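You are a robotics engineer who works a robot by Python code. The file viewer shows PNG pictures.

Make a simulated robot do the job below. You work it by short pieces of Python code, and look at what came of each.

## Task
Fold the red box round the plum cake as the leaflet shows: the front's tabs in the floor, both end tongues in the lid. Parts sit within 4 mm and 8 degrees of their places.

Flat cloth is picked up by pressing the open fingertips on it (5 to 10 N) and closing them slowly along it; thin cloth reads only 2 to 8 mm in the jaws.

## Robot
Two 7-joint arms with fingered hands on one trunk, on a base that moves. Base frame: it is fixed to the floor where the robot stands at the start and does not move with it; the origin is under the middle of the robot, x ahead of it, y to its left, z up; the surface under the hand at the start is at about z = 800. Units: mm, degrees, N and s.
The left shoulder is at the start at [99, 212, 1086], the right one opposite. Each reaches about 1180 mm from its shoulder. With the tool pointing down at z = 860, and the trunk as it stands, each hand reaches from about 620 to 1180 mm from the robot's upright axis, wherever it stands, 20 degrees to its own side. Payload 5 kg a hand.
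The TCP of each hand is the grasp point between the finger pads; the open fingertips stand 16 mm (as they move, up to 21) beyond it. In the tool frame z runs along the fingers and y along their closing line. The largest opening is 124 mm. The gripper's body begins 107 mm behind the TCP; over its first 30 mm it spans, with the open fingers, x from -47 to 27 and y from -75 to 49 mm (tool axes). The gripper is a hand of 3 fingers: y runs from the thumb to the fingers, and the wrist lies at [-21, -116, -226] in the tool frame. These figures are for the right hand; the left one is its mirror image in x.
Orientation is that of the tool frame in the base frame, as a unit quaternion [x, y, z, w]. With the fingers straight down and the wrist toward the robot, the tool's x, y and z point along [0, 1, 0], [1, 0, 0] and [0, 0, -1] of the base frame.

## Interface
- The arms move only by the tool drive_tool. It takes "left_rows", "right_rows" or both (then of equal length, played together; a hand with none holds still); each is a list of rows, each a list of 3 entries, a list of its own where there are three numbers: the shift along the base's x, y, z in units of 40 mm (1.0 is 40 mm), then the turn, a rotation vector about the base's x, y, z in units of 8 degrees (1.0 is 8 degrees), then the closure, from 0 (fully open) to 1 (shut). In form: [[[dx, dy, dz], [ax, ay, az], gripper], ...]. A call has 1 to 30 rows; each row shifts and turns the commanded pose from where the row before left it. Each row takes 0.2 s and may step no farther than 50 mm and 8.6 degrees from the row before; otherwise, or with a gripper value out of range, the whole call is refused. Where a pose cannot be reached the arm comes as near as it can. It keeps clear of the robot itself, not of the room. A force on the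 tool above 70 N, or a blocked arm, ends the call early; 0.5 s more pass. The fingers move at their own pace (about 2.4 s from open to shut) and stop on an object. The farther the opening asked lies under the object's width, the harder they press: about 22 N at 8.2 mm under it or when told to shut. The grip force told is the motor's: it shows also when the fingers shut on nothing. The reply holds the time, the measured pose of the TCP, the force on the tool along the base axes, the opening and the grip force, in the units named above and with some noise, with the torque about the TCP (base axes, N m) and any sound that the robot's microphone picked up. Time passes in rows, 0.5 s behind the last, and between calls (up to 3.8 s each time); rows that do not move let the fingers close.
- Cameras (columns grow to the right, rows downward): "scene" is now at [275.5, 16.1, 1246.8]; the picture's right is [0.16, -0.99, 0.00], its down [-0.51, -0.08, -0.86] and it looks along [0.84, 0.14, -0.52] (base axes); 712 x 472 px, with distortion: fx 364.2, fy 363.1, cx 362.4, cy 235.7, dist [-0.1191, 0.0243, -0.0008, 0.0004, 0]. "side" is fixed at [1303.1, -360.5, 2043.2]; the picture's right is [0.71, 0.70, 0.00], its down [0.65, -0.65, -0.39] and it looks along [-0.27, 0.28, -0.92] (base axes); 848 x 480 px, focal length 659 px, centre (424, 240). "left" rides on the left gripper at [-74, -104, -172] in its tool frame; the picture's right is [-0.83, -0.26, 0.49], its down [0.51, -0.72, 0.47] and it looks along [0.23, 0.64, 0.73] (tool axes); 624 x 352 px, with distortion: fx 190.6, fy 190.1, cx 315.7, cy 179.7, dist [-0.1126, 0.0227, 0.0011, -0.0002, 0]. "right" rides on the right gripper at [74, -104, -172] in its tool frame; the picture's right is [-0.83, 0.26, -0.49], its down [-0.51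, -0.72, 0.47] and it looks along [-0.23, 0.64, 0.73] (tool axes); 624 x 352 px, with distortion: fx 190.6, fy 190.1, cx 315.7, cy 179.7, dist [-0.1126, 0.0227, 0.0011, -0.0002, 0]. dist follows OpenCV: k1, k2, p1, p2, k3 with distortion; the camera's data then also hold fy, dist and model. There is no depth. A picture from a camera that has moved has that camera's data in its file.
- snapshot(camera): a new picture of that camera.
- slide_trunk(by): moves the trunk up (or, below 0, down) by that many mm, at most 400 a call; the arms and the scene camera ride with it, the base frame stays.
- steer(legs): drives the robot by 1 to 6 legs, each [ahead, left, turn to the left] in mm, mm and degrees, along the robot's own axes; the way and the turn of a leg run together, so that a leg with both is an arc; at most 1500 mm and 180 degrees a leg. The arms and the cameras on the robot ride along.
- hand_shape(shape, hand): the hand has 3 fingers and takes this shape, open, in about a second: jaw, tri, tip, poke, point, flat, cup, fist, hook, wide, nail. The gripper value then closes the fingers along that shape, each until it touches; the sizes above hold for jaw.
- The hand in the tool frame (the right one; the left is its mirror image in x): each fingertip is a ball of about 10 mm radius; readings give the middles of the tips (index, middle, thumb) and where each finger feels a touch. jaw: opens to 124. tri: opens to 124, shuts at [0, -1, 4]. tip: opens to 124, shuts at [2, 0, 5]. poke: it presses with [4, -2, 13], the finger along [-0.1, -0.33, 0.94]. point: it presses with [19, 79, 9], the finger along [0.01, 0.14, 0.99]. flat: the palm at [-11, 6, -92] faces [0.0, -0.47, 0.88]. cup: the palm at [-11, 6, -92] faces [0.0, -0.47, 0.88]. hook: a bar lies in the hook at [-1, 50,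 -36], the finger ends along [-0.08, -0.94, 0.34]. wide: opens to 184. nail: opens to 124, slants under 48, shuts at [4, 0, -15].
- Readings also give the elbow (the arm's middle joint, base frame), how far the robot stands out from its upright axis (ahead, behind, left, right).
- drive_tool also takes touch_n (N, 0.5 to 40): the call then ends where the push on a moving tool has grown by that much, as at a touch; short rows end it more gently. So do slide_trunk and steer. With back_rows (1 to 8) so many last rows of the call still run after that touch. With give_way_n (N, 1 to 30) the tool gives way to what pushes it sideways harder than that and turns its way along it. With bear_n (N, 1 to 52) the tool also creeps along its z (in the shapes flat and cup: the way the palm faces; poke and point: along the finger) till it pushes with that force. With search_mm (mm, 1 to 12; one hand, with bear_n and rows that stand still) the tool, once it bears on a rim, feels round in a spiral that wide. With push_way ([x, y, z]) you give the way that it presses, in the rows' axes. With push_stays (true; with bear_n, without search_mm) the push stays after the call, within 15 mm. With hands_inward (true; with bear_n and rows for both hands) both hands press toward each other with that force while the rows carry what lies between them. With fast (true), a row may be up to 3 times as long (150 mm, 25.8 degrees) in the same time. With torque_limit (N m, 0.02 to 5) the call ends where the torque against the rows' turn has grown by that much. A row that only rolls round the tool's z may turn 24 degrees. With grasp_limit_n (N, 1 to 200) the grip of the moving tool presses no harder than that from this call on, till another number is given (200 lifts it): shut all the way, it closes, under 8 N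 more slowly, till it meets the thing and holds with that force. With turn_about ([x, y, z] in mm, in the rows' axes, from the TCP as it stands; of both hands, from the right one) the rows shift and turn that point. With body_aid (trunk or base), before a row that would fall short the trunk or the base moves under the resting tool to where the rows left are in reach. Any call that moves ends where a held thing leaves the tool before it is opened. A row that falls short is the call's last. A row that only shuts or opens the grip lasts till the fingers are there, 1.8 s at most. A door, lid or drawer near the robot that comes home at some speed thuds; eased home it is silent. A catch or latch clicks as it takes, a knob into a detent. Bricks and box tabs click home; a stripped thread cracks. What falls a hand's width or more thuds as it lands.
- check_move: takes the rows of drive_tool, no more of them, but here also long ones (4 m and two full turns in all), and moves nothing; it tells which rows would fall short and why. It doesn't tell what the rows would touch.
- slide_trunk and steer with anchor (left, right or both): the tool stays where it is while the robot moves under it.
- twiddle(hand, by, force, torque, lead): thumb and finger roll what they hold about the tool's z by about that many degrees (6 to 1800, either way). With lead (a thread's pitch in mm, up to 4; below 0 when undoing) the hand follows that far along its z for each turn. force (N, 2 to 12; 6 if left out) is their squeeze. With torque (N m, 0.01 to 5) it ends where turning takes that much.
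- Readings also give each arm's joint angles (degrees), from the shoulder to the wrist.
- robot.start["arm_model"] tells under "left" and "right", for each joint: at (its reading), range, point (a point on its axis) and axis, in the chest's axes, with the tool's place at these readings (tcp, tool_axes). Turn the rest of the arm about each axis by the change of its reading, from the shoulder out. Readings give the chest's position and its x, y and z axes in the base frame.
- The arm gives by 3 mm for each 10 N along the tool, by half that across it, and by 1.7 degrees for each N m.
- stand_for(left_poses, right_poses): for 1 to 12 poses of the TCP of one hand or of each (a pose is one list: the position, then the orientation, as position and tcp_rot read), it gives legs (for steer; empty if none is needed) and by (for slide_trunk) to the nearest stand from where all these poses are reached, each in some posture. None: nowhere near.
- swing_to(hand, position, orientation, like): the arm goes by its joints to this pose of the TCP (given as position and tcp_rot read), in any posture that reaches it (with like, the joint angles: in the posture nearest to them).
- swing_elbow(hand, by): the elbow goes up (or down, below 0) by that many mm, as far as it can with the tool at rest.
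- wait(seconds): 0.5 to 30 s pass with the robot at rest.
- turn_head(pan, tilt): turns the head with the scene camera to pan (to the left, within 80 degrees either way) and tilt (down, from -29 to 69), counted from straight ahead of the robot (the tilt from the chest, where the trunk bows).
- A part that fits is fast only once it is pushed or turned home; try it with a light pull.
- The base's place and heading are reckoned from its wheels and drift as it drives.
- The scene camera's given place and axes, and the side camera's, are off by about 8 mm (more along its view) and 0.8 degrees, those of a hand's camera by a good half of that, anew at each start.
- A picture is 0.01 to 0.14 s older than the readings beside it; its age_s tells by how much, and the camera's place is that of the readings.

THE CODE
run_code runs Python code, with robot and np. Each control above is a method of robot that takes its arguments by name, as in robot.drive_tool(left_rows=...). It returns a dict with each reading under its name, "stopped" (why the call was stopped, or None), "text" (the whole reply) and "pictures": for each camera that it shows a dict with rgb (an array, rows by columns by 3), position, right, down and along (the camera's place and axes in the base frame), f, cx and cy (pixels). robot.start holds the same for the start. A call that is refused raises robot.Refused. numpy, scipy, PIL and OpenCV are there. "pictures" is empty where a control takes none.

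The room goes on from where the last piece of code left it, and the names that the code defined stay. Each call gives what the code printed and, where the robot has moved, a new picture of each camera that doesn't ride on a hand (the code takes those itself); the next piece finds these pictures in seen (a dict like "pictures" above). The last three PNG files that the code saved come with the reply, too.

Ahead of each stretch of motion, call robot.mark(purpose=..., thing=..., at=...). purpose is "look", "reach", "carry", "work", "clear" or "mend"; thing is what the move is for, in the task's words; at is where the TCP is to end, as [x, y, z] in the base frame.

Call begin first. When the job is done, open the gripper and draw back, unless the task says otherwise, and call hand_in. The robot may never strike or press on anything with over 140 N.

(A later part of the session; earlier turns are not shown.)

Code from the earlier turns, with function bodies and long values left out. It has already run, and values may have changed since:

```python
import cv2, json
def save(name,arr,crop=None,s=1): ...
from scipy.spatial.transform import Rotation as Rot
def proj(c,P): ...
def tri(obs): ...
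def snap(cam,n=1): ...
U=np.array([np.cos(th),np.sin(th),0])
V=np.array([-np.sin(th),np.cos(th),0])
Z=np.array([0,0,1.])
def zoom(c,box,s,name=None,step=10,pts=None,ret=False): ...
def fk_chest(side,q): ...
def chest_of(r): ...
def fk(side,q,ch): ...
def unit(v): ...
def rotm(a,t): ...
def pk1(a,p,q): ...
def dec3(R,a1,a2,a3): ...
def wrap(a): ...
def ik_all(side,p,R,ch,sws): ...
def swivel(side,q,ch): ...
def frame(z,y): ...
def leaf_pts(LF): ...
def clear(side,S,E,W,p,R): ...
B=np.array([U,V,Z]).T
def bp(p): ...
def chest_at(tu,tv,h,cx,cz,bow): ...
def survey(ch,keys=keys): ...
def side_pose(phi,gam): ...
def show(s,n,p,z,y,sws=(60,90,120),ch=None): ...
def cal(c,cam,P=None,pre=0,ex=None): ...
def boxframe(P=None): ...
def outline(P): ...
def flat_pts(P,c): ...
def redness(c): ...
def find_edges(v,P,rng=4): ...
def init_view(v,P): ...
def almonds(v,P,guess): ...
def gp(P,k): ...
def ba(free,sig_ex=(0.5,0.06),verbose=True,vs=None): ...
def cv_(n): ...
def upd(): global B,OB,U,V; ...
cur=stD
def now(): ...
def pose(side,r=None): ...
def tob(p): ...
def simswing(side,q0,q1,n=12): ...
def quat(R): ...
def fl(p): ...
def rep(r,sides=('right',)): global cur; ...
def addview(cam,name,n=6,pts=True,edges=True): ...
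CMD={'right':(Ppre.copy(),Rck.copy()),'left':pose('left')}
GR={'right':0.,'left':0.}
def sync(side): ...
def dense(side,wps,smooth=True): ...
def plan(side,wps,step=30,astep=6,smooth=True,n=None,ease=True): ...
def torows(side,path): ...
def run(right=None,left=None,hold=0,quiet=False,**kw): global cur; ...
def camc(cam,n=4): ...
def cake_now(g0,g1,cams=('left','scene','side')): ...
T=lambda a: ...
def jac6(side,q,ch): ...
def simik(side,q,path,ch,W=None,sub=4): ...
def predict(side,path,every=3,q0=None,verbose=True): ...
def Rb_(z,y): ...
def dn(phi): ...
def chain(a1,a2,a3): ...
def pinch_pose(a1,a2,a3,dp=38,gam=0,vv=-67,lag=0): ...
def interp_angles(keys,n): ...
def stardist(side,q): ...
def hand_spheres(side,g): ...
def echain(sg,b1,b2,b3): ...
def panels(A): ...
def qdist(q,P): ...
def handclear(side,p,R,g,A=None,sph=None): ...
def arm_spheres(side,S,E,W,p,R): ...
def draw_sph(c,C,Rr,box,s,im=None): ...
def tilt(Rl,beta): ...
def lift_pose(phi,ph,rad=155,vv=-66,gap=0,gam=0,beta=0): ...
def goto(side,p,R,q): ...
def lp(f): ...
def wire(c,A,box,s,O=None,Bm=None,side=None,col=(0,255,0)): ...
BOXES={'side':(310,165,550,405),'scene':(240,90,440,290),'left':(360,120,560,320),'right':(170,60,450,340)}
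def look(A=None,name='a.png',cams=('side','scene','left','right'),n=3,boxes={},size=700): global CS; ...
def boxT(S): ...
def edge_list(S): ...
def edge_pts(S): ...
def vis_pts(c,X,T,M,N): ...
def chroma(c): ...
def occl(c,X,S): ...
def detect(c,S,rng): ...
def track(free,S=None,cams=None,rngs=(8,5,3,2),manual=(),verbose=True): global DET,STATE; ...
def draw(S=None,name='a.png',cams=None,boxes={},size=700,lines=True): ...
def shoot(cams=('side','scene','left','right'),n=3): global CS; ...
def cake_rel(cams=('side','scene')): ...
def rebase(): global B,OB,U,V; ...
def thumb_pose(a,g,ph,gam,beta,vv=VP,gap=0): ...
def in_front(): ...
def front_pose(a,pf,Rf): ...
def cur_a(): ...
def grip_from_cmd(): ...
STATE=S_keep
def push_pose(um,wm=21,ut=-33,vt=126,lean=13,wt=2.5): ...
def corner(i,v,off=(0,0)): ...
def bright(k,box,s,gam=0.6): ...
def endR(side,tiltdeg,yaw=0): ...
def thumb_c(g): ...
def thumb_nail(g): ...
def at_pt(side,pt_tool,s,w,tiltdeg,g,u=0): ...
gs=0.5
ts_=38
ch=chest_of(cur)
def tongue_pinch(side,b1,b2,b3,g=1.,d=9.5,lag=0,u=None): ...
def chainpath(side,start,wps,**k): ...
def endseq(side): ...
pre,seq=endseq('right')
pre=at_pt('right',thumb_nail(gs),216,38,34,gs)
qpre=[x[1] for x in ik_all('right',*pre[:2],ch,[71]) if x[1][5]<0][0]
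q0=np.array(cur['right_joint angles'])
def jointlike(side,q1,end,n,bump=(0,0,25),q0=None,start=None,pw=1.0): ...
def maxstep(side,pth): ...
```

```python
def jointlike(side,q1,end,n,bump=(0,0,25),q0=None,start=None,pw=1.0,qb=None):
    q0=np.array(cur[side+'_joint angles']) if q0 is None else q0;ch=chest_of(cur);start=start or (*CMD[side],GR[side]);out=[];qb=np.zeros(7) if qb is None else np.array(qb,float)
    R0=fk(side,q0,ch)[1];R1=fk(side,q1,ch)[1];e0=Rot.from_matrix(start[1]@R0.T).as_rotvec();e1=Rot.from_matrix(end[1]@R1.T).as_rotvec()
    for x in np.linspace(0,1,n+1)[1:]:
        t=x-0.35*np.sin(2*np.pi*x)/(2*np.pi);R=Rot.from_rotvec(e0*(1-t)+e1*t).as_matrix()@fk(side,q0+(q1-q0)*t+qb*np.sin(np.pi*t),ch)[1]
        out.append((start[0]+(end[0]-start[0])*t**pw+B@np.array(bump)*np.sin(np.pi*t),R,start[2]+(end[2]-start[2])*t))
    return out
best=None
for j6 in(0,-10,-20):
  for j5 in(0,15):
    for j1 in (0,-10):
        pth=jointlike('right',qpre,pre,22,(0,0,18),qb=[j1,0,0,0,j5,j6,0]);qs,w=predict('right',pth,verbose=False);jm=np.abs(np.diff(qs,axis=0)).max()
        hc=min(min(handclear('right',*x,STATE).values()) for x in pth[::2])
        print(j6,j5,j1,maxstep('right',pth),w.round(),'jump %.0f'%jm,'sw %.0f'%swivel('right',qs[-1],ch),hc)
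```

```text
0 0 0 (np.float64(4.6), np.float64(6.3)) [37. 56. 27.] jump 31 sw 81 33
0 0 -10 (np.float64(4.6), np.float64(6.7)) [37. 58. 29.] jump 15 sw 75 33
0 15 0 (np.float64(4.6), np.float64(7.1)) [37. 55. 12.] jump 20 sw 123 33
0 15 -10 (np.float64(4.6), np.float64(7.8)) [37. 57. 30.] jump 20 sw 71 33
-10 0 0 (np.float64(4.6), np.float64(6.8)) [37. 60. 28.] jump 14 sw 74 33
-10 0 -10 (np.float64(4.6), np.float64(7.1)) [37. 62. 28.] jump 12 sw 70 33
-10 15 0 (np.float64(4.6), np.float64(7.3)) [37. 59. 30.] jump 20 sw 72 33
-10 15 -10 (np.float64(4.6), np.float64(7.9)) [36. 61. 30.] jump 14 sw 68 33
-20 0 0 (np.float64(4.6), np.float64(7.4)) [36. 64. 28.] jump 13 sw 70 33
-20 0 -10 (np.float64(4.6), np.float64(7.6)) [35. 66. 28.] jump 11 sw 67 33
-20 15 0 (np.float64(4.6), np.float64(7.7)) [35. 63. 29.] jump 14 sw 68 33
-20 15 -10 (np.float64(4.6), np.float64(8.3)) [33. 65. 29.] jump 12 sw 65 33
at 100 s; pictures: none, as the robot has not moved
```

```python
pth=jointlike('right',qpre,pre,20,(0,0,18),qb=[-10,0,0,0,0,-10,0]);print(maxstep('right',pth))
robot.mark(purpose="reach",thing="red box",at=fl(at_pt('right',thumb_nail(gs),210,0,ts_,gs)[0]))
r=run(right=pth)
shoot(n=6);track(['du','dv','yaw','a1','a2'],rngs=(3,2,1.5))
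def cake_lines(c,im,box,s,du=-1.4,dv=0,yaw=0,col=(0,255,255)):
    O,Bm=boxT(STATE);a=np.linspace(0,np.pi/2,5);pts=[]
    for k,(su,sv) in enumerate(((1,1),(-1,1),(-1,-1),(1,-1))):
        pts+=[(su*21+6*np.cos(x+k*np.pi/2),sv*59+6*np.sin(x+k*np.pi/2)) for x in a]
    pts=np.array(pts)
    for w in(2.5,40.5):
        P=np.c_[pts,np.full(len(pts),w)]@rotm(Z,np.radians(yaw)).T+[du,dv,0];x=(proj(c,O+P@Bm.T)+.5-box[:2])*s
        cv2.polylines(im,[(x*8).round().astype(np.int32)],True,col,1,cv2.LINE_AA,3)
    return im
save('a.png',CS['right']['rgb'],None,2)
x=proj(CS['right'],bp([0,-70,35]));b=(int(x[0]-50),int(x[1]-50),int(x[0]+50),int(x[1]+50));print(b)
save('b.png',np.hstack([bright('right',b,7),cake_lines(CS['right'],bright('right',b,7),b,7)]))
```

```text
(np.float64(5.1), np.float64(7.8))
t 104.8 stopped: None {'left_touch': [[-12.1, 23.8, 16.0], None, None]}
  right [   0.4 -183.5   75.9] z [-0.    0.56 -0.83] y [-0.    0.83  0.56] F [ 0.9 -1.3  0.1] open 59.9 0.1
    q [ 40  50 -48  95 126 -51 -84] sw 71 clear [ 37. 127.] tips [[9.5, 40.4, 4.5], [-15.2, 40.8, 4.8], [0.3, -41.0, 4.1]]
    err right [ 0.4  1.5 -0.8] [-0.2  0.2  0.1]
{'side': 159, 'scene': 171, 'left': 105, 'right': 122} med 0.41 du -0.2±0.1, dv 0.1±0.1, yaw 0.1±0.0, a1 94.1±0.1, a2 85.3±0.2
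(249, 155, 349, 255)
at 105 s; pictures: scene, side, a.png, b.png
```

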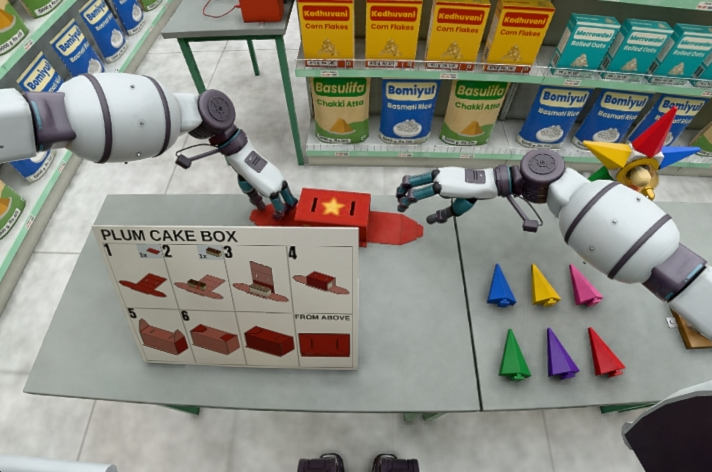

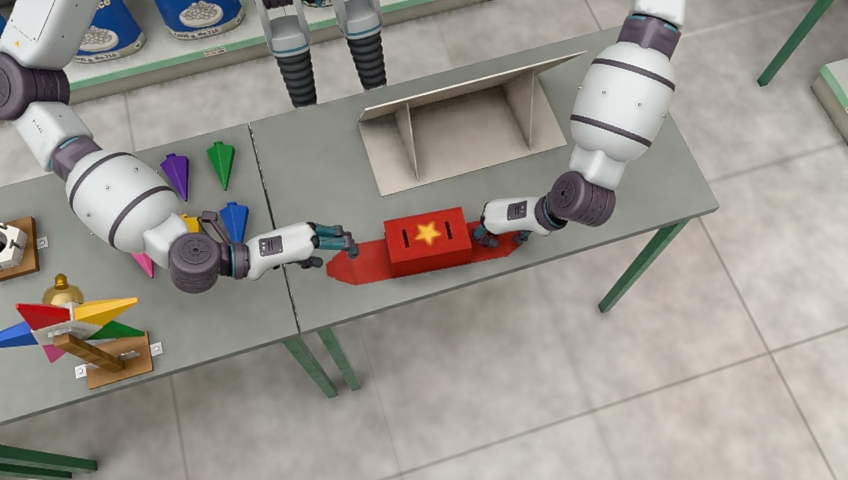

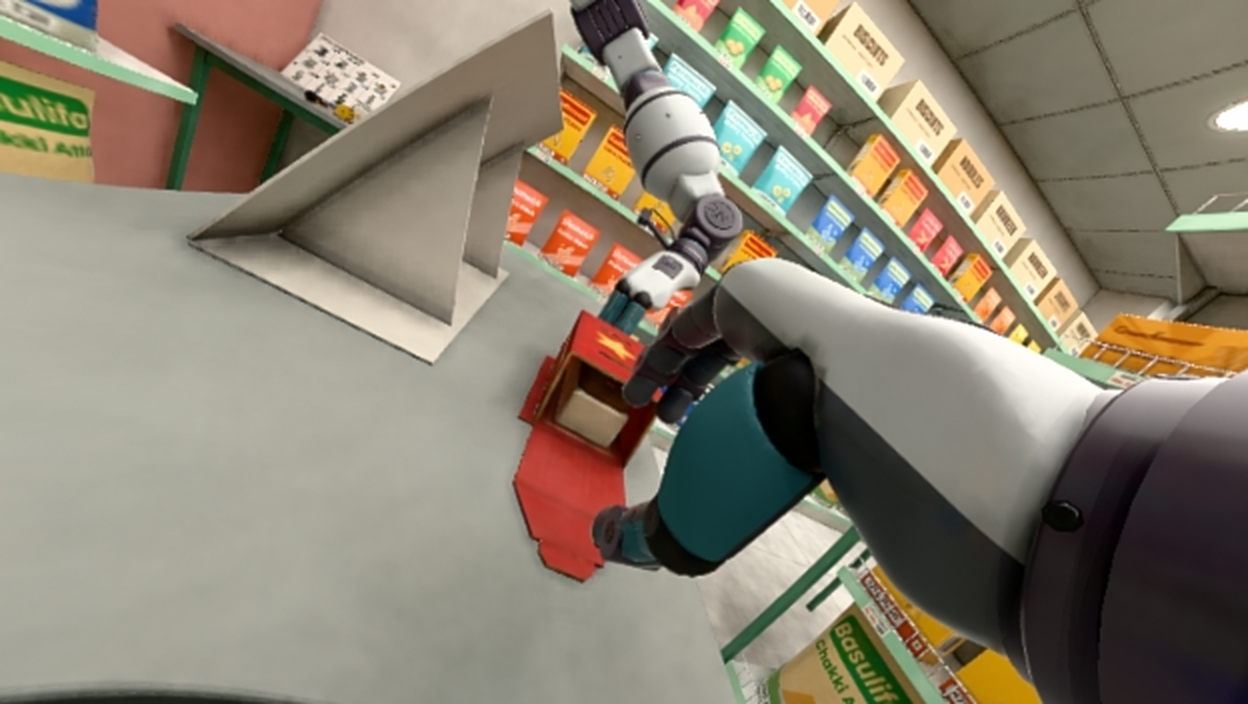

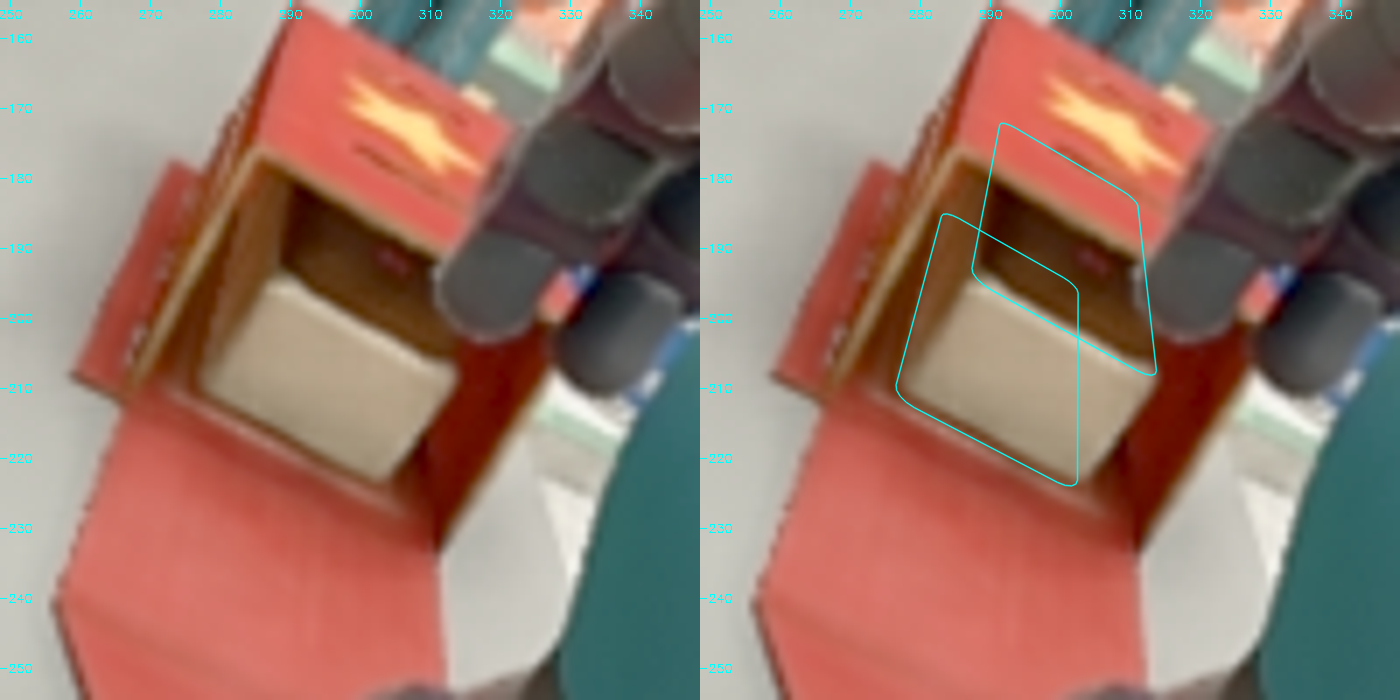

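```python
rebase();STATE.update(a1=94,a2=86,a3=94)
BOXES['right']=(220,150,380,310)
pa=plan('right',[at_pt('right',thumb_nail(gs),214,7,ts_,gs)],step=12,astep=3)
r=run(right=pa,quiet=True)
r=run(right=plan('right',[at_pt('right',thumb_nail(gs),214,-5,ts_,gs)],n=8,ease=False),touch_n=2.5)
p,R=pose('right');print('nail by model',tob(p+R@thumb_nail(gs)).round(1),'ball',tob(p+R@cur['right_fingertips'][2]).round(1))
if r.get('right_touch') and r['right_touch'][2]: print('touch at',tob(p+R@r['right_touch'][2]).round(1))
shoot(n=5)
def crops(pt,half=40,name='a.png',cams=('side','scene','right'),gam=0.7,S=None,size=500):
    ims=[]
    for k in cams:
        c=CS[k];x=proj(c,pt);h=max(8,int(np.linalg.norm(proj(c,pt+c['right']*half)-x)));b=(int(x[0]-h),int(x[1]-h),int(x[0]+h),int(x[1]+h));s=size/(2*h)
        cc=dict(c);cc['rgb']=(255*(c['rgb']/255.)**gam).astype(np.uint8);row=[zoom(cc,b,s,None,5,ret=True)]
        if S is not None: row.append(wire(cc,S,b,s,*boxT(S)))
        ims.append(np.vstack([cv2.resize(i,(size,size)) for i in row]))
    save(name,np.hstack(ims))
crops(bp([0,-208,5]),35,S=STATE)
```

```text
t 107.9 stopped: stopped in row 7 (right hand): the force on the tool changed by as much as was asked; the commanded pose now lies on the row's line, as far along as the tool got {'left_touch': [[-14.3, 23.7, 14.6], None, None], 'right_touch': [None, None, [5.2, -45.9, 16.5]]}
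  right [   1.9 -185.    41.3] z [ 0.    0.61 -0.79] y [0.   0.79 0.61] F [ 0.4 -0.6  1.1] open 60.6 0.0
    q [ 36  47 -46  89 130 -53 -93] sw 70 clear [61. 74.] tips [[9.5, 40.4, 4.5], [-15.2, 40.8, 4.8], [-0.3, -41.1, 2.6]]
    err right [0. 0. 0.] [0. 0. 0.]
nail by model [   1.8 -213.4    0.7] ball [   2.1 -215.9   14.1]
touch at [-3.400e+00 -2.112e+02  1.000e-01]
at 108 s; pictures: scene, side, a.png
```

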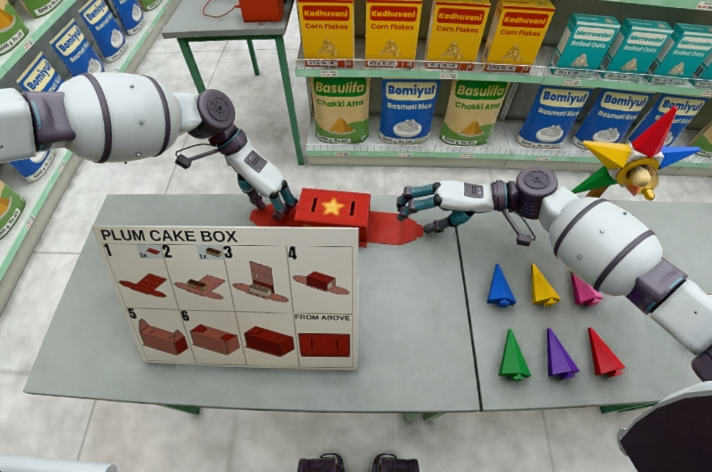

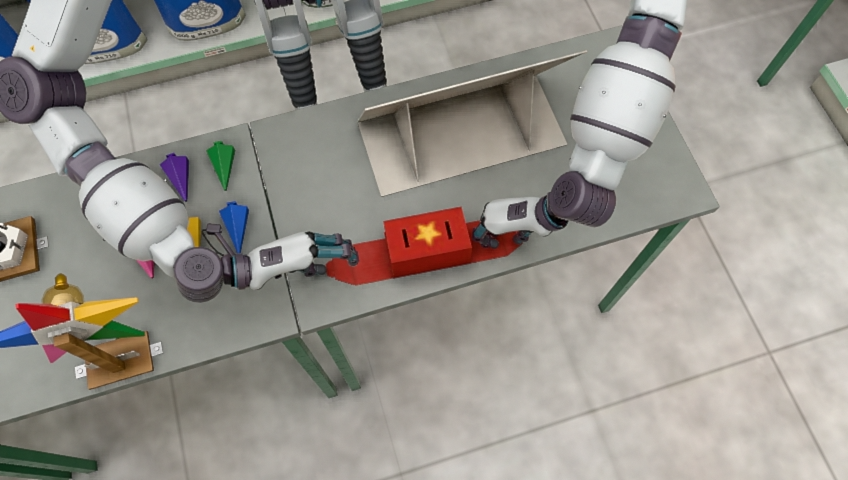

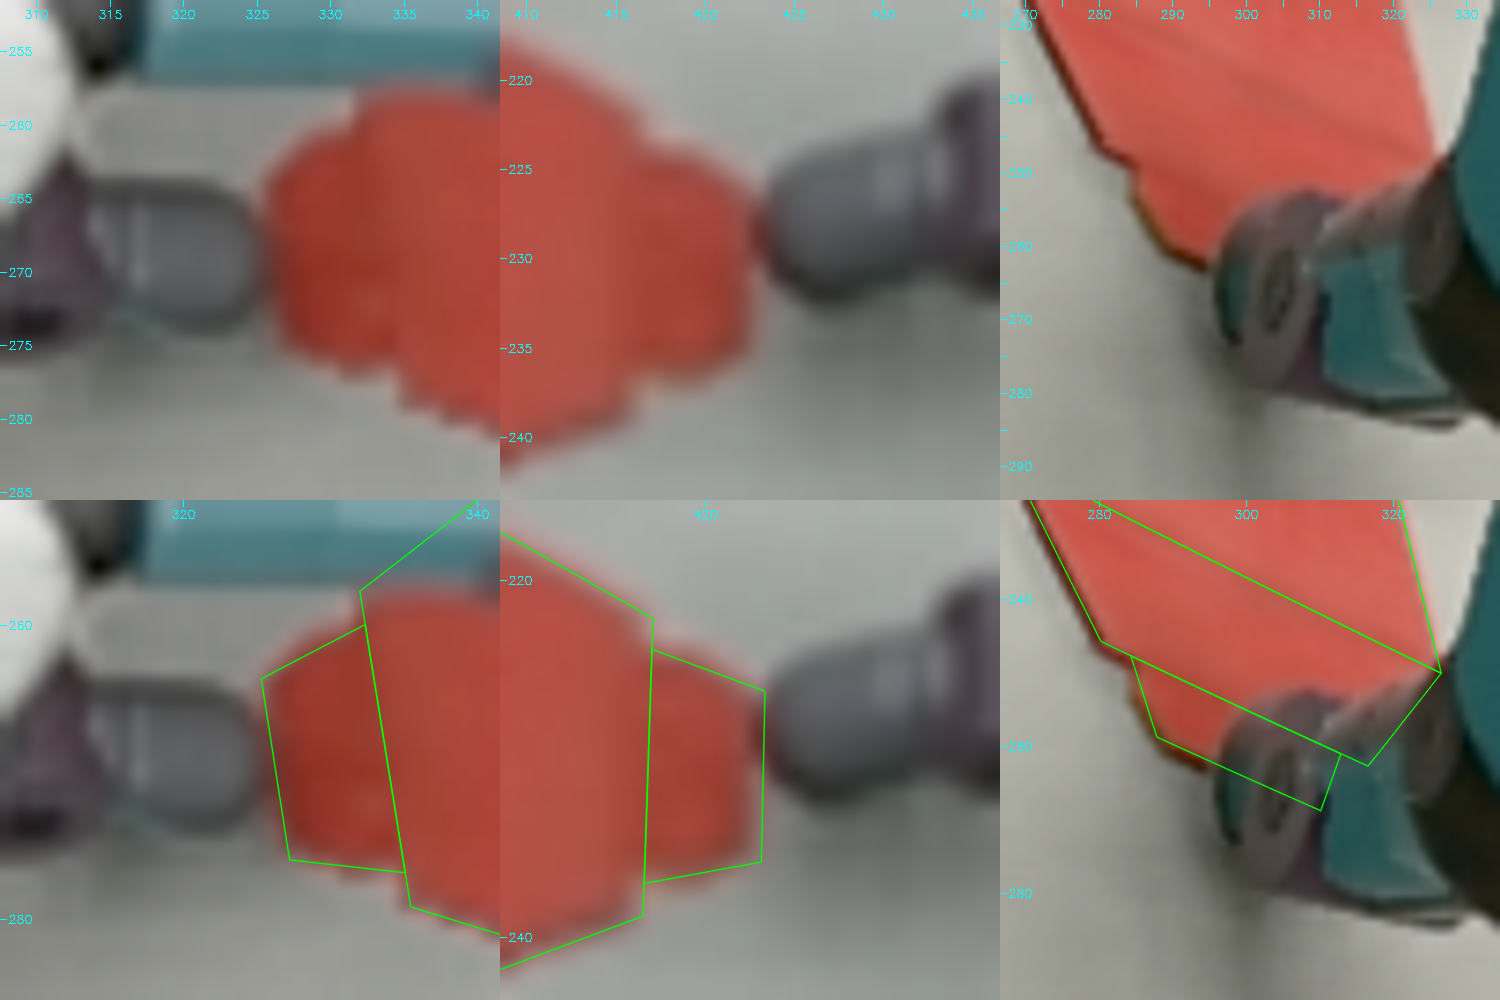

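```python
NAIL=np.array([0,-46.2,16.3])
p,R=CMD['right']
robot.mark(purpose="work",thing="red box",at=fl(p+9*V))
r=run(right=[(p+V*x-U*1.5*x/9,R,gs) for x in(1.5,3,4.5,6,7.5,9)],hold=2,bear_n=2,push_way=[0,0,-1])
p,R=pose('right');print('nail',tob(p+R@NAIL).round(1),'ball',tob(p+R@cur['right_fingertips'][2]).round(1),'mean F',(B.T@r['right_mean force']).round(1))
if r.get('right_touch') and r['right_touch'][2]: print('touch at',tob(p+R@r['right_touch'][2]).round(1))
shoot(n=5);track(['du','dv','yaw','r1'],rngs=(3,2,1.5));crops(bp([0,-208,5]),35,S=STATE)
```

```text
t 110.0 stopped: None {'left_mean force': [0.28, -0.5, 11.41], 'left_touch': [[-13.5, 22.3, 18.3], None, None], 'right_mean force': [-1.78, -3.06, 3.12], 'right_touch': [None, None, [-4.1, -47.9, 14.8]]}
  right [  -0.6 -176.9   43.3] z [-0.    0.61 -0.8 ] y [0.   0.8  0.61] F [ 0.3 -3.3  0.3] open 62.9 0.0
    q [ 37  46 -46  90 129 -52 -92] sw 69 clear [63. 79.] tips [[9.5, 40.4, 4.5], [-15.2, 40.8, 4.8], [0.0, -44.2, 3.3]]
    err right [0. 0. 0.] [0. 0. 0.]
nail [  -0.7 -203.7    2.3] ball [  -0.7 -210.    13.8] mean F [ 0.1 -3.5  3.1]
touch at [   3.4 -206.     2.5]
{'side': 151, 'scene': 161, 'left': 119, 'right': 93} med 0.90 du 0.8±0.1, dv 0.2±0.2, yaw -0.1±0.1, r1 0.3±0.2
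at 110 s; pictures: scene, side, a.png
```

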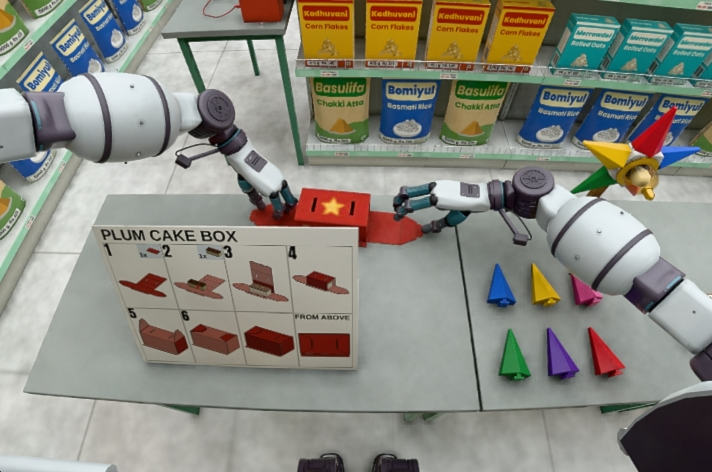

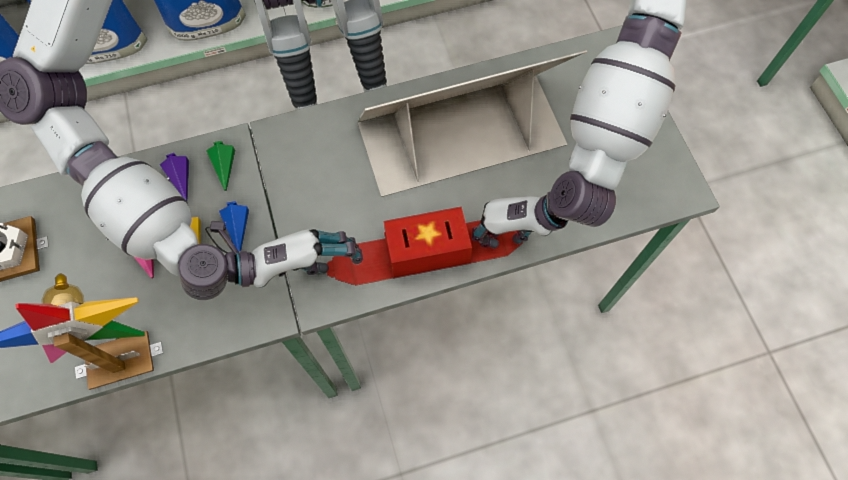

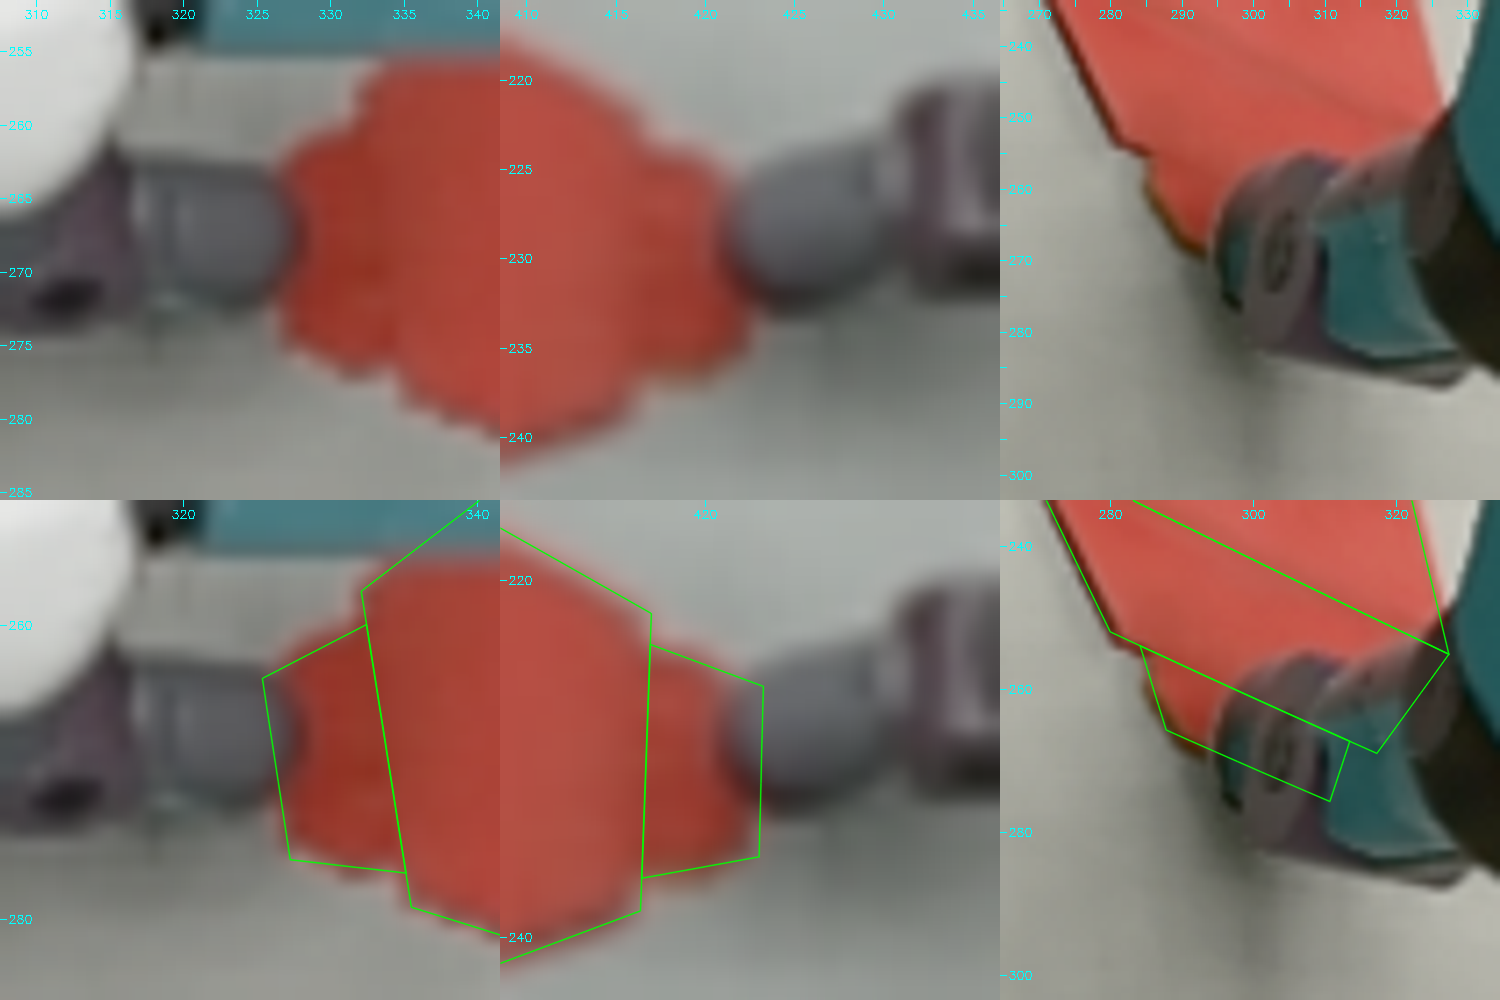

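```python
p0,R0s=CMD['right'];n0=tob(p0+R0s@NAIL);r0=np.hypot(-n0[1]-80,n0[2]-1.3);print(n0,r0)
def arc(side,f,rr,Rw,u=0,g=None):
    sg=-1 if side=='right' else 1;f=np.radians(f);return bp([u,sg*(80+rr*np.cos(f)),1.3+rr*np.sin(f)])-Rw@NAIL,Rw,gs if g is None else g
r=run(right=[arc('right',f,r0-0.3,R0s) for f in(1,2.5,5,8,11)],hold=2)
p,R=pose('right');print('ball',tob(p+R@cur['right_fingertips'][2]).round(1),'mean F',(B.T@r['right_mean force']).round(1))
STATE.update(r1=10);shoot(n=5);track(['du','dv','yaw','r1','r2'],rngs=(6,3,2,1.5));crops(bp([0,-200,22]),45,S=STATE)
```

```text
[  -0.70521036 -203.74945188    2.29378787] 123.75344219866393
t 111.9 stopped: None {'left_mean force': [-0.34, 1.61, 10.6], 'left_touch': [[-13.7, 20.9, 15.7], None, None], 'right_mean force': [-3.25, -5.15, 0.55], 'right_touch': [None, None, [-7.2, -46.1, 15.5]]}
  right [ 1.000e-01 -1.761e+02  6.360e+01] z [ 0.   0.6 -0.8] y [0.  0.8 0.6] F [ 0.7 -6.8  0.8] open 60.8 0.0
    q [ 37  48 -46  92 128 -51 -88] sw 69 clear [ 52. 102.] tips [[9.5, 40.4, 4.5], [-15.2, 40.8, 4.8], [0.0, -42.6, 3.8]]
    err right [-0.  -1.8 -2.3] [-0.3 -0.1 -0.2]
ball [-1.000e-01 -2.078e+02  3.490e+01] mean F [ 0.  -6.1  0.6]
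{'side': 149, 'scene': 163, 'left': 135, 'right': 115} med 0.59 du 0.4±0.1, dv 0.6±0.2, yaw 0.1±0.0, r1 6.4±0.3, r2 7.4±1.1
at 112 s; pictures: scene, side, a.png
```

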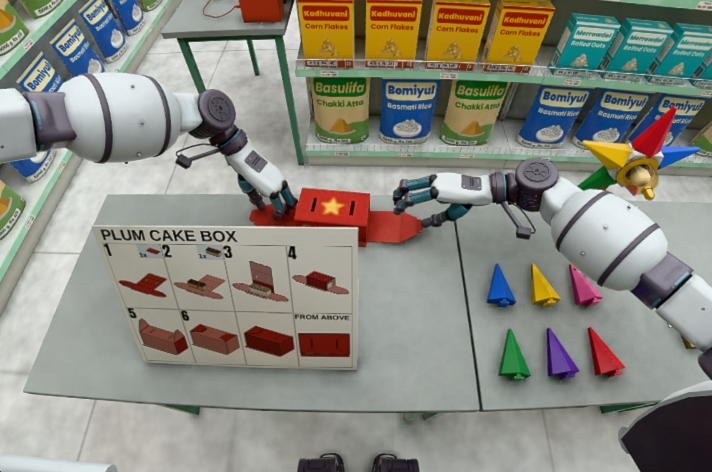

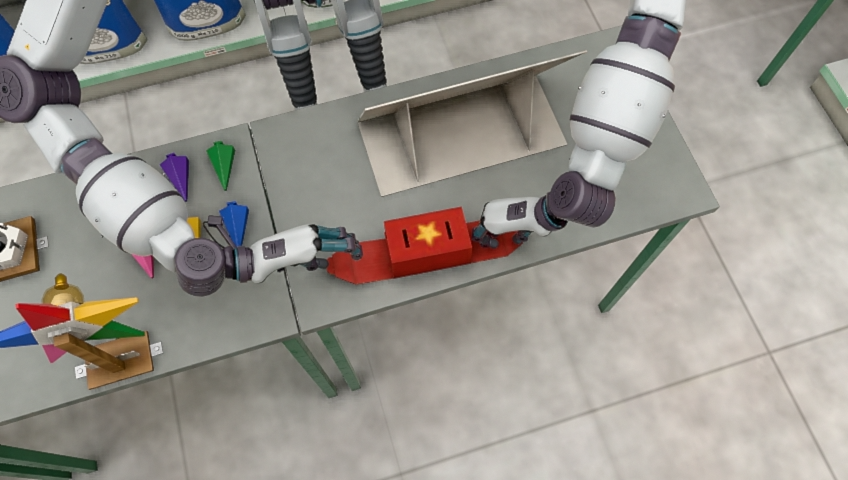

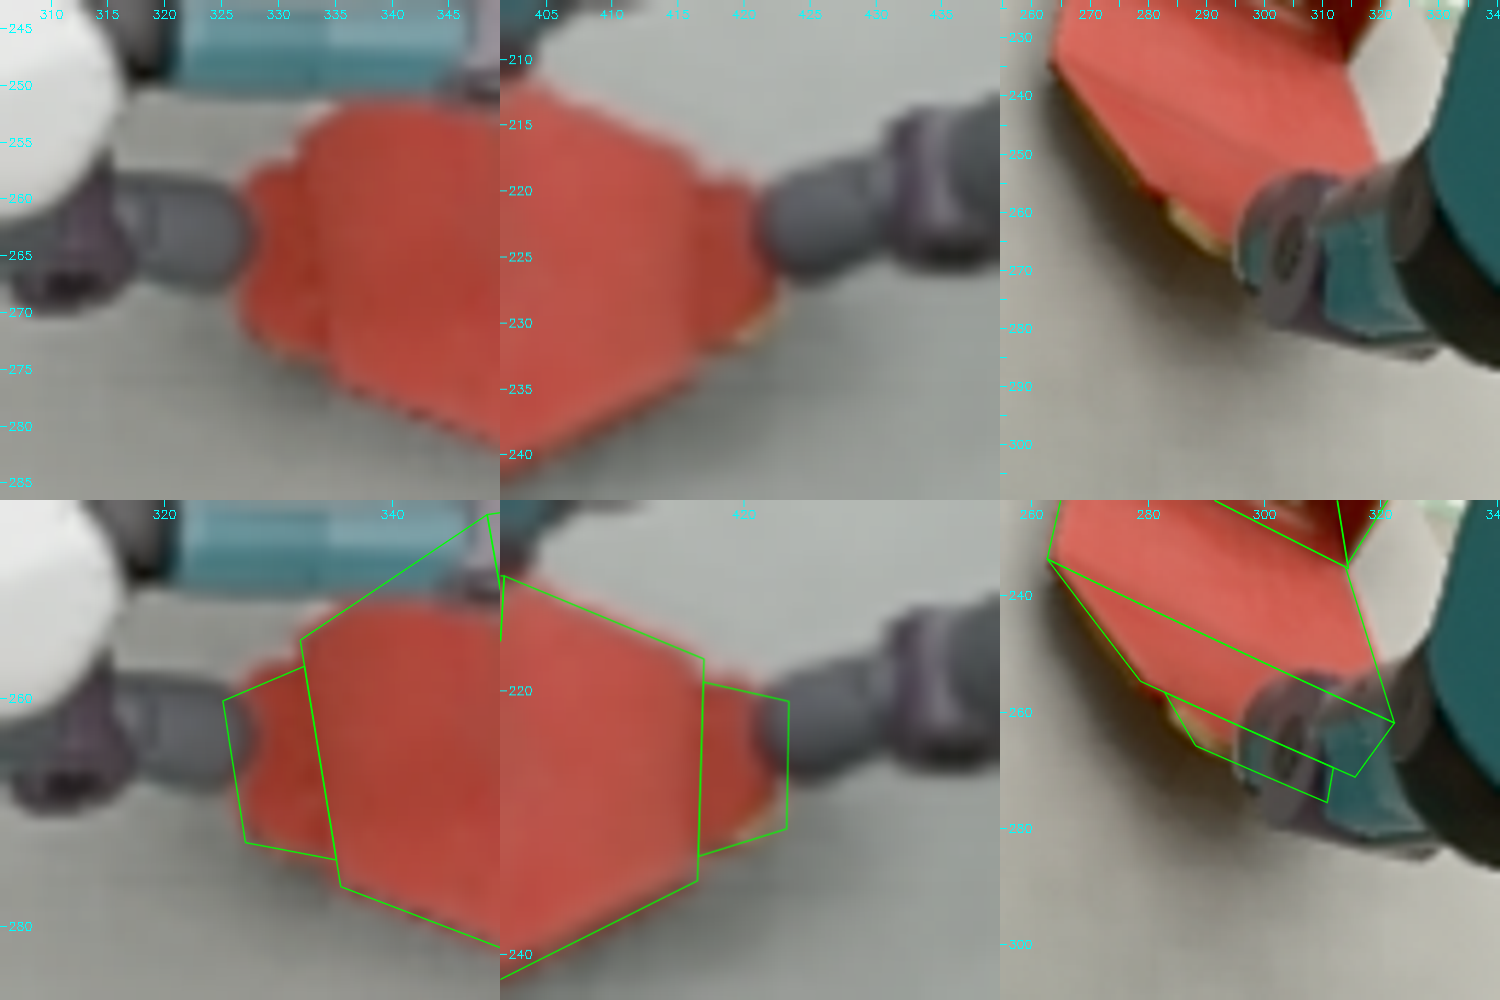

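```python
STATE.update(r3=15);track(['du','dv','yaw','r1','r2','r3'],rngs=(2,1.5))
def nailpath(side,pts,Rw,step=2.5,u=0):
    sg=-1 if side=='right' else 1
    return plan(side,[(bp([u,sg*s,w])-Rw@NAIL,Rw,GR[side]) for s,w in pts],step=step,ease=False)
print(tob(CMD['right'][0]+R0s@NAIL))
r=run(right=nailpath('right',[(200,18),(197.5,14),(195,13.3),(192,13.5)],R0s),hold=2)
def nailrep(r,side='right'):
    p,R=pose(side);print('ball',tob(p+R@cur[side+'_fingertips'][2]).round(1),'nail',tob(p+R@NAIL).round(1),'mean F',(B.T@r[side+'_mean force']).round(1) if side+'_mean force' in r else '')
    for t in r.get(side+'_touch') or []:
        if t: print('touch at',tob(p+R@t).round(1))
nailrep(r)
STATE.update(r1=0,r2=2,r3=80);shoot(n=5);track(['r1','r2','r3'],rngs=(4,3,2,1.5));crops(bp([0,-190,10]),40,S=STATE)
```

```text
{'side': 150, 'scene': 163, 'left': 135, 'right': 115} med 0.58 du 0.4±0.1, dv 0.6±0.2, yaw 0.1±0.0, r1 6.7±0.3, r2 5.4±1.3, r3 10.8±3.0
[ 2.06901961e-14 -2.01185255e+02  2.48560273e+01]
t 113.8 stopped: None {'left_mean force': [1.7, 3.47, 11.3], 'left_touch': [[-14.0, 21.2, 16.1], None, None], 'right_mean force': [-3.88, -7.1, 0.52], 'right_touch': [None, None, [-8.3, -44.8, 14.9]]}
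  right [ 1.000e-01 -1.679e+02  5.240e+01] z [-0.   0.6 -0.8] y [-0.   0.8  0.6] F [ 0.8 -8.1  1.3] open 60.7 0.1
    q [ 37  46 -46  91 128 -52 -89] sw 68 clear [63. 90.] tips [[9.5, 40.4, 4.5], [-15.2, 40.8, 4.8], [-0.6, -41.9, 3.6]]
    err right [-0.  -2.8 -2.1] [-0.3 -0.1  0.1]
ball [   0.7 -199.2   24.2] nail [ 1.00e-01 -1.95e+02  1.15e+01] mean F [ 0.5 -8.1  0.5]
touch at [   8.4 -194.7   13.5]
{'side': 117, 'scene': 109, 'left': 111, 'right': 86} med 0.78 r1 4.1±0.4, r2 8.2±1.4, r3 80.0±25.0
at 114 s; pictures: scene, side, a.png
```

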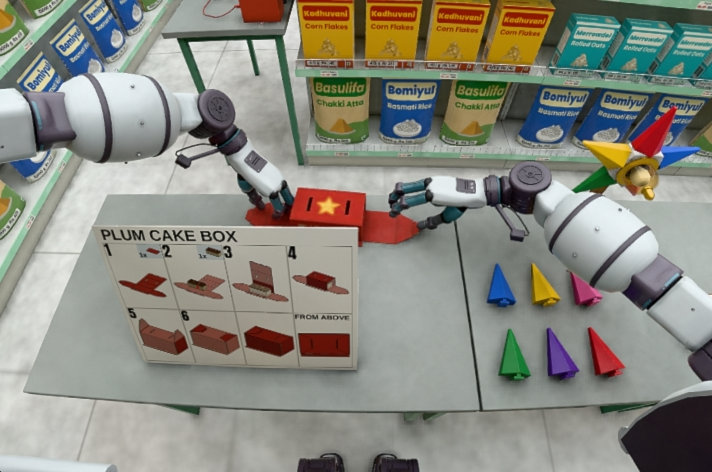

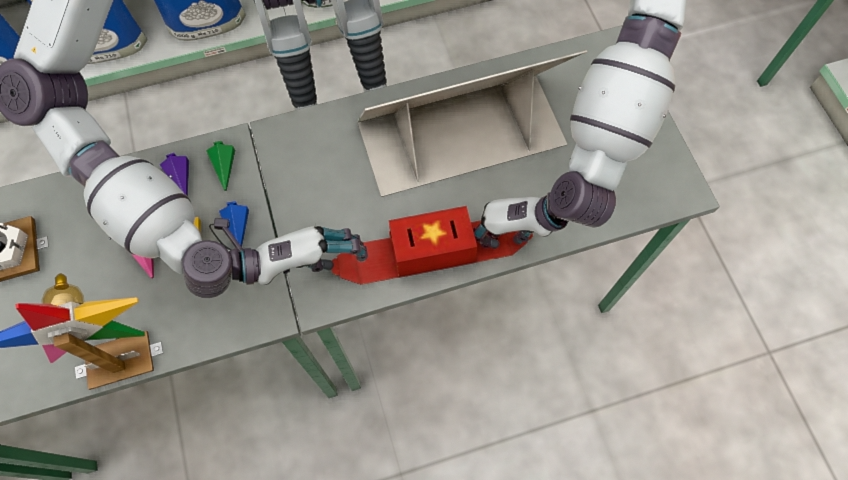

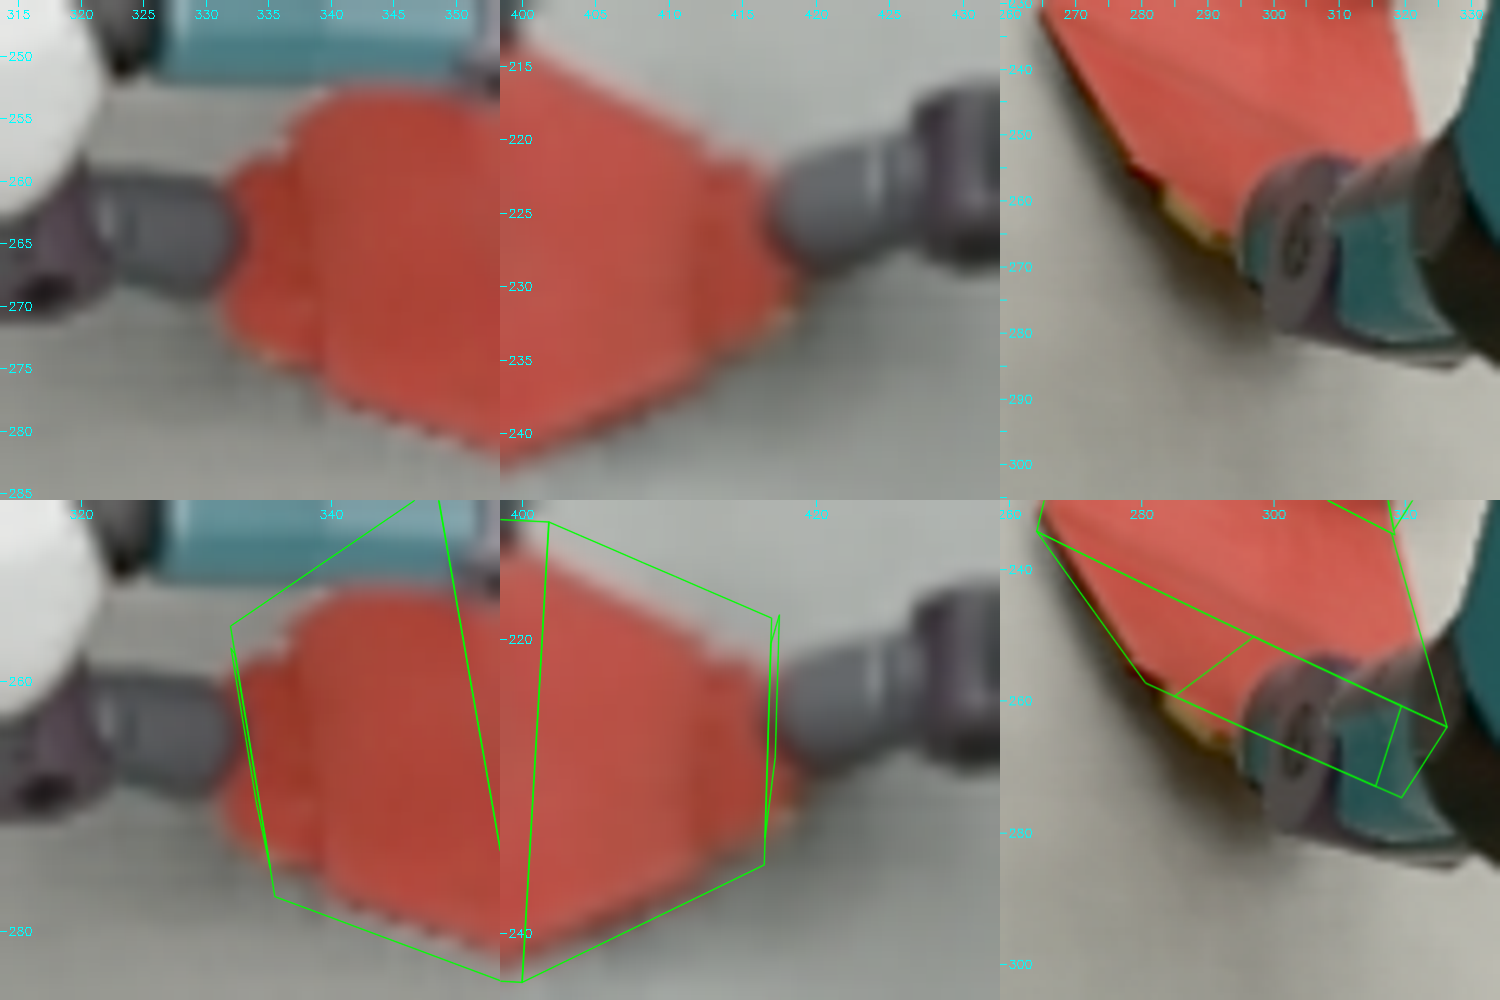

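```python
import inspect
STATE.update(dv=10,r1=4,r2=4,r3=10)
shoot()
track(['du','dv','yaw','r1','r2','r3'],rngs=(8,5,3,2))
print(STATE)
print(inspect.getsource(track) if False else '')
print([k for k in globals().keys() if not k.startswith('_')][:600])
```

```text
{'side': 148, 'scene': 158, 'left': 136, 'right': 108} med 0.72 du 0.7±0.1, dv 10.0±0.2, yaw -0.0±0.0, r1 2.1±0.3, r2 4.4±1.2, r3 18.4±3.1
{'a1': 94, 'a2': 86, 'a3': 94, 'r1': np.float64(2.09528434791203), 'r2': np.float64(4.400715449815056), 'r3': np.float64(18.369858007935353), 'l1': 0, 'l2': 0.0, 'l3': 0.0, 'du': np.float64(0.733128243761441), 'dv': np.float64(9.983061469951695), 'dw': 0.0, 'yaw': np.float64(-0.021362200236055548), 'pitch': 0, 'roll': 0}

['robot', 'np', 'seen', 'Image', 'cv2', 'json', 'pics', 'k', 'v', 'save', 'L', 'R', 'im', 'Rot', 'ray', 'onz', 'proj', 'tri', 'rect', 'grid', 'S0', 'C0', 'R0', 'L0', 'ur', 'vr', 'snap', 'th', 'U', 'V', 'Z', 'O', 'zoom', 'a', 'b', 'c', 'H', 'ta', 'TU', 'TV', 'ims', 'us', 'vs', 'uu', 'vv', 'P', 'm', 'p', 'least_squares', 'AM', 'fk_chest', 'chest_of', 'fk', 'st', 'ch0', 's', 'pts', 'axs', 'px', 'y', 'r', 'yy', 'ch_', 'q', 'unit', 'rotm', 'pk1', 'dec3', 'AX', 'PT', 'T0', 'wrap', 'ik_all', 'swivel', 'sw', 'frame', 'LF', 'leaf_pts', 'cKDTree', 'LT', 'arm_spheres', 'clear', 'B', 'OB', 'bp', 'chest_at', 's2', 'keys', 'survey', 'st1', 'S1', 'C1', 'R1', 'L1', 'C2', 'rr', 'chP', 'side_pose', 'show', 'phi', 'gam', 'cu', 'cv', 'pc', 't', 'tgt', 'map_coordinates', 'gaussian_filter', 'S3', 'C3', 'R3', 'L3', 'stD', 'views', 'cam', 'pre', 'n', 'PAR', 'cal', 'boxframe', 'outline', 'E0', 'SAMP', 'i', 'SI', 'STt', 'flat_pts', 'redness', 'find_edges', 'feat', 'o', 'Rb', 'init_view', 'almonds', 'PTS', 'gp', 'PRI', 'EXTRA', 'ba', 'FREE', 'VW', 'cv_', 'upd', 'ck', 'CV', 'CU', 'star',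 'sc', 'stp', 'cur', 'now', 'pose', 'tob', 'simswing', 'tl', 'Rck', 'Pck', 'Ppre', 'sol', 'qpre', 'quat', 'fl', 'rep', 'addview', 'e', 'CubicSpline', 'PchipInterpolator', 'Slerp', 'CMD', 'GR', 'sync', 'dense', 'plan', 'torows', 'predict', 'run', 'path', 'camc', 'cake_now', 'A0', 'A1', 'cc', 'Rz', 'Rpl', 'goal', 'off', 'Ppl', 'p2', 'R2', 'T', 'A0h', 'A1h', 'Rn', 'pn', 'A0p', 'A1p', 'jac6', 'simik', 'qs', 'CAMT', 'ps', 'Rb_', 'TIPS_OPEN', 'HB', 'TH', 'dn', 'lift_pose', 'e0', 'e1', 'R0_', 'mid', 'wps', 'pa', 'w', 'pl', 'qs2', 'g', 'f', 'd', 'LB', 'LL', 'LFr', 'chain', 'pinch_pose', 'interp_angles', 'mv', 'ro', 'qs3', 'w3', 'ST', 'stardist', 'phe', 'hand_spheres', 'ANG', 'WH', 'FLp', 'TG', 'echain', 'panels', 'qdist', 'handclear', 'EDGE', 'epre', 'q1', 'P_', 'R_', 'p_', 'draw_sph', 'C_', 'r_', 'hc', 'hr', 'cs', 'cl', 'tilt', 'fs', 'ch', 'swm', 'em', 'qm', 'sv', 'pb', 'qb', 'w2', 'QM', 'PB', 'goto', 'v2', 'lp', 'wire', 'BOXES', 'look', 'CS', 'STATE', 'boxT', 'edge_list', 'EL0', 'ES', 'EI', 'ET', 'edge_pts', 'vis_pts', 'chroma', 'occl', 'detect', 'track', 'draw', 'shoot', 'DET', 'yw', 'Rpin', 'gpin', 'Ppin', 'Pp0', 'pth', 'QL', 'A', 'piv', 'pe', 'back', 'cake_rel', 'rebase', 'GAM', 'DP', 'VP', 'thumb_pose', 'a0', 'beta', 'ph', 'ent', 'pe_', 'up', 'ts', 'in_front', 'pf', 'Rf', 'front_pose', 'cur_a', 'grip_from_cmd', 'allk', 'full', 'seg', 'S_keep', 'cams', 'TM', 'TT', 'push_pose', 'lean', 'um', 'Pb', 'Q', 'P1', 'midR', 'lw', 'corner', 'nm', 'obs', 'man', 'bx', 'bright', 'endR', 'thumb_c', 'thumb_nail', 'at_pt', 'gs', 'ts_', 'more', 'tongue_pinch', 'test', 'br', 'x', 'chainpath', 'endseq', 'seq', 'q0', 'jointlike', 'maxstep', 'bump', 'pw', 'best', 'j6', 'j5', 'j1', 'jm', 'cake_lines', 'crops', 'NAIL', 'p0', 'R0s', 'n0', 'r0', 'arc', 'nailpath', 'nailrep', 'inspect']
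at 114 s; pictures: none, as the robot has not moved
```

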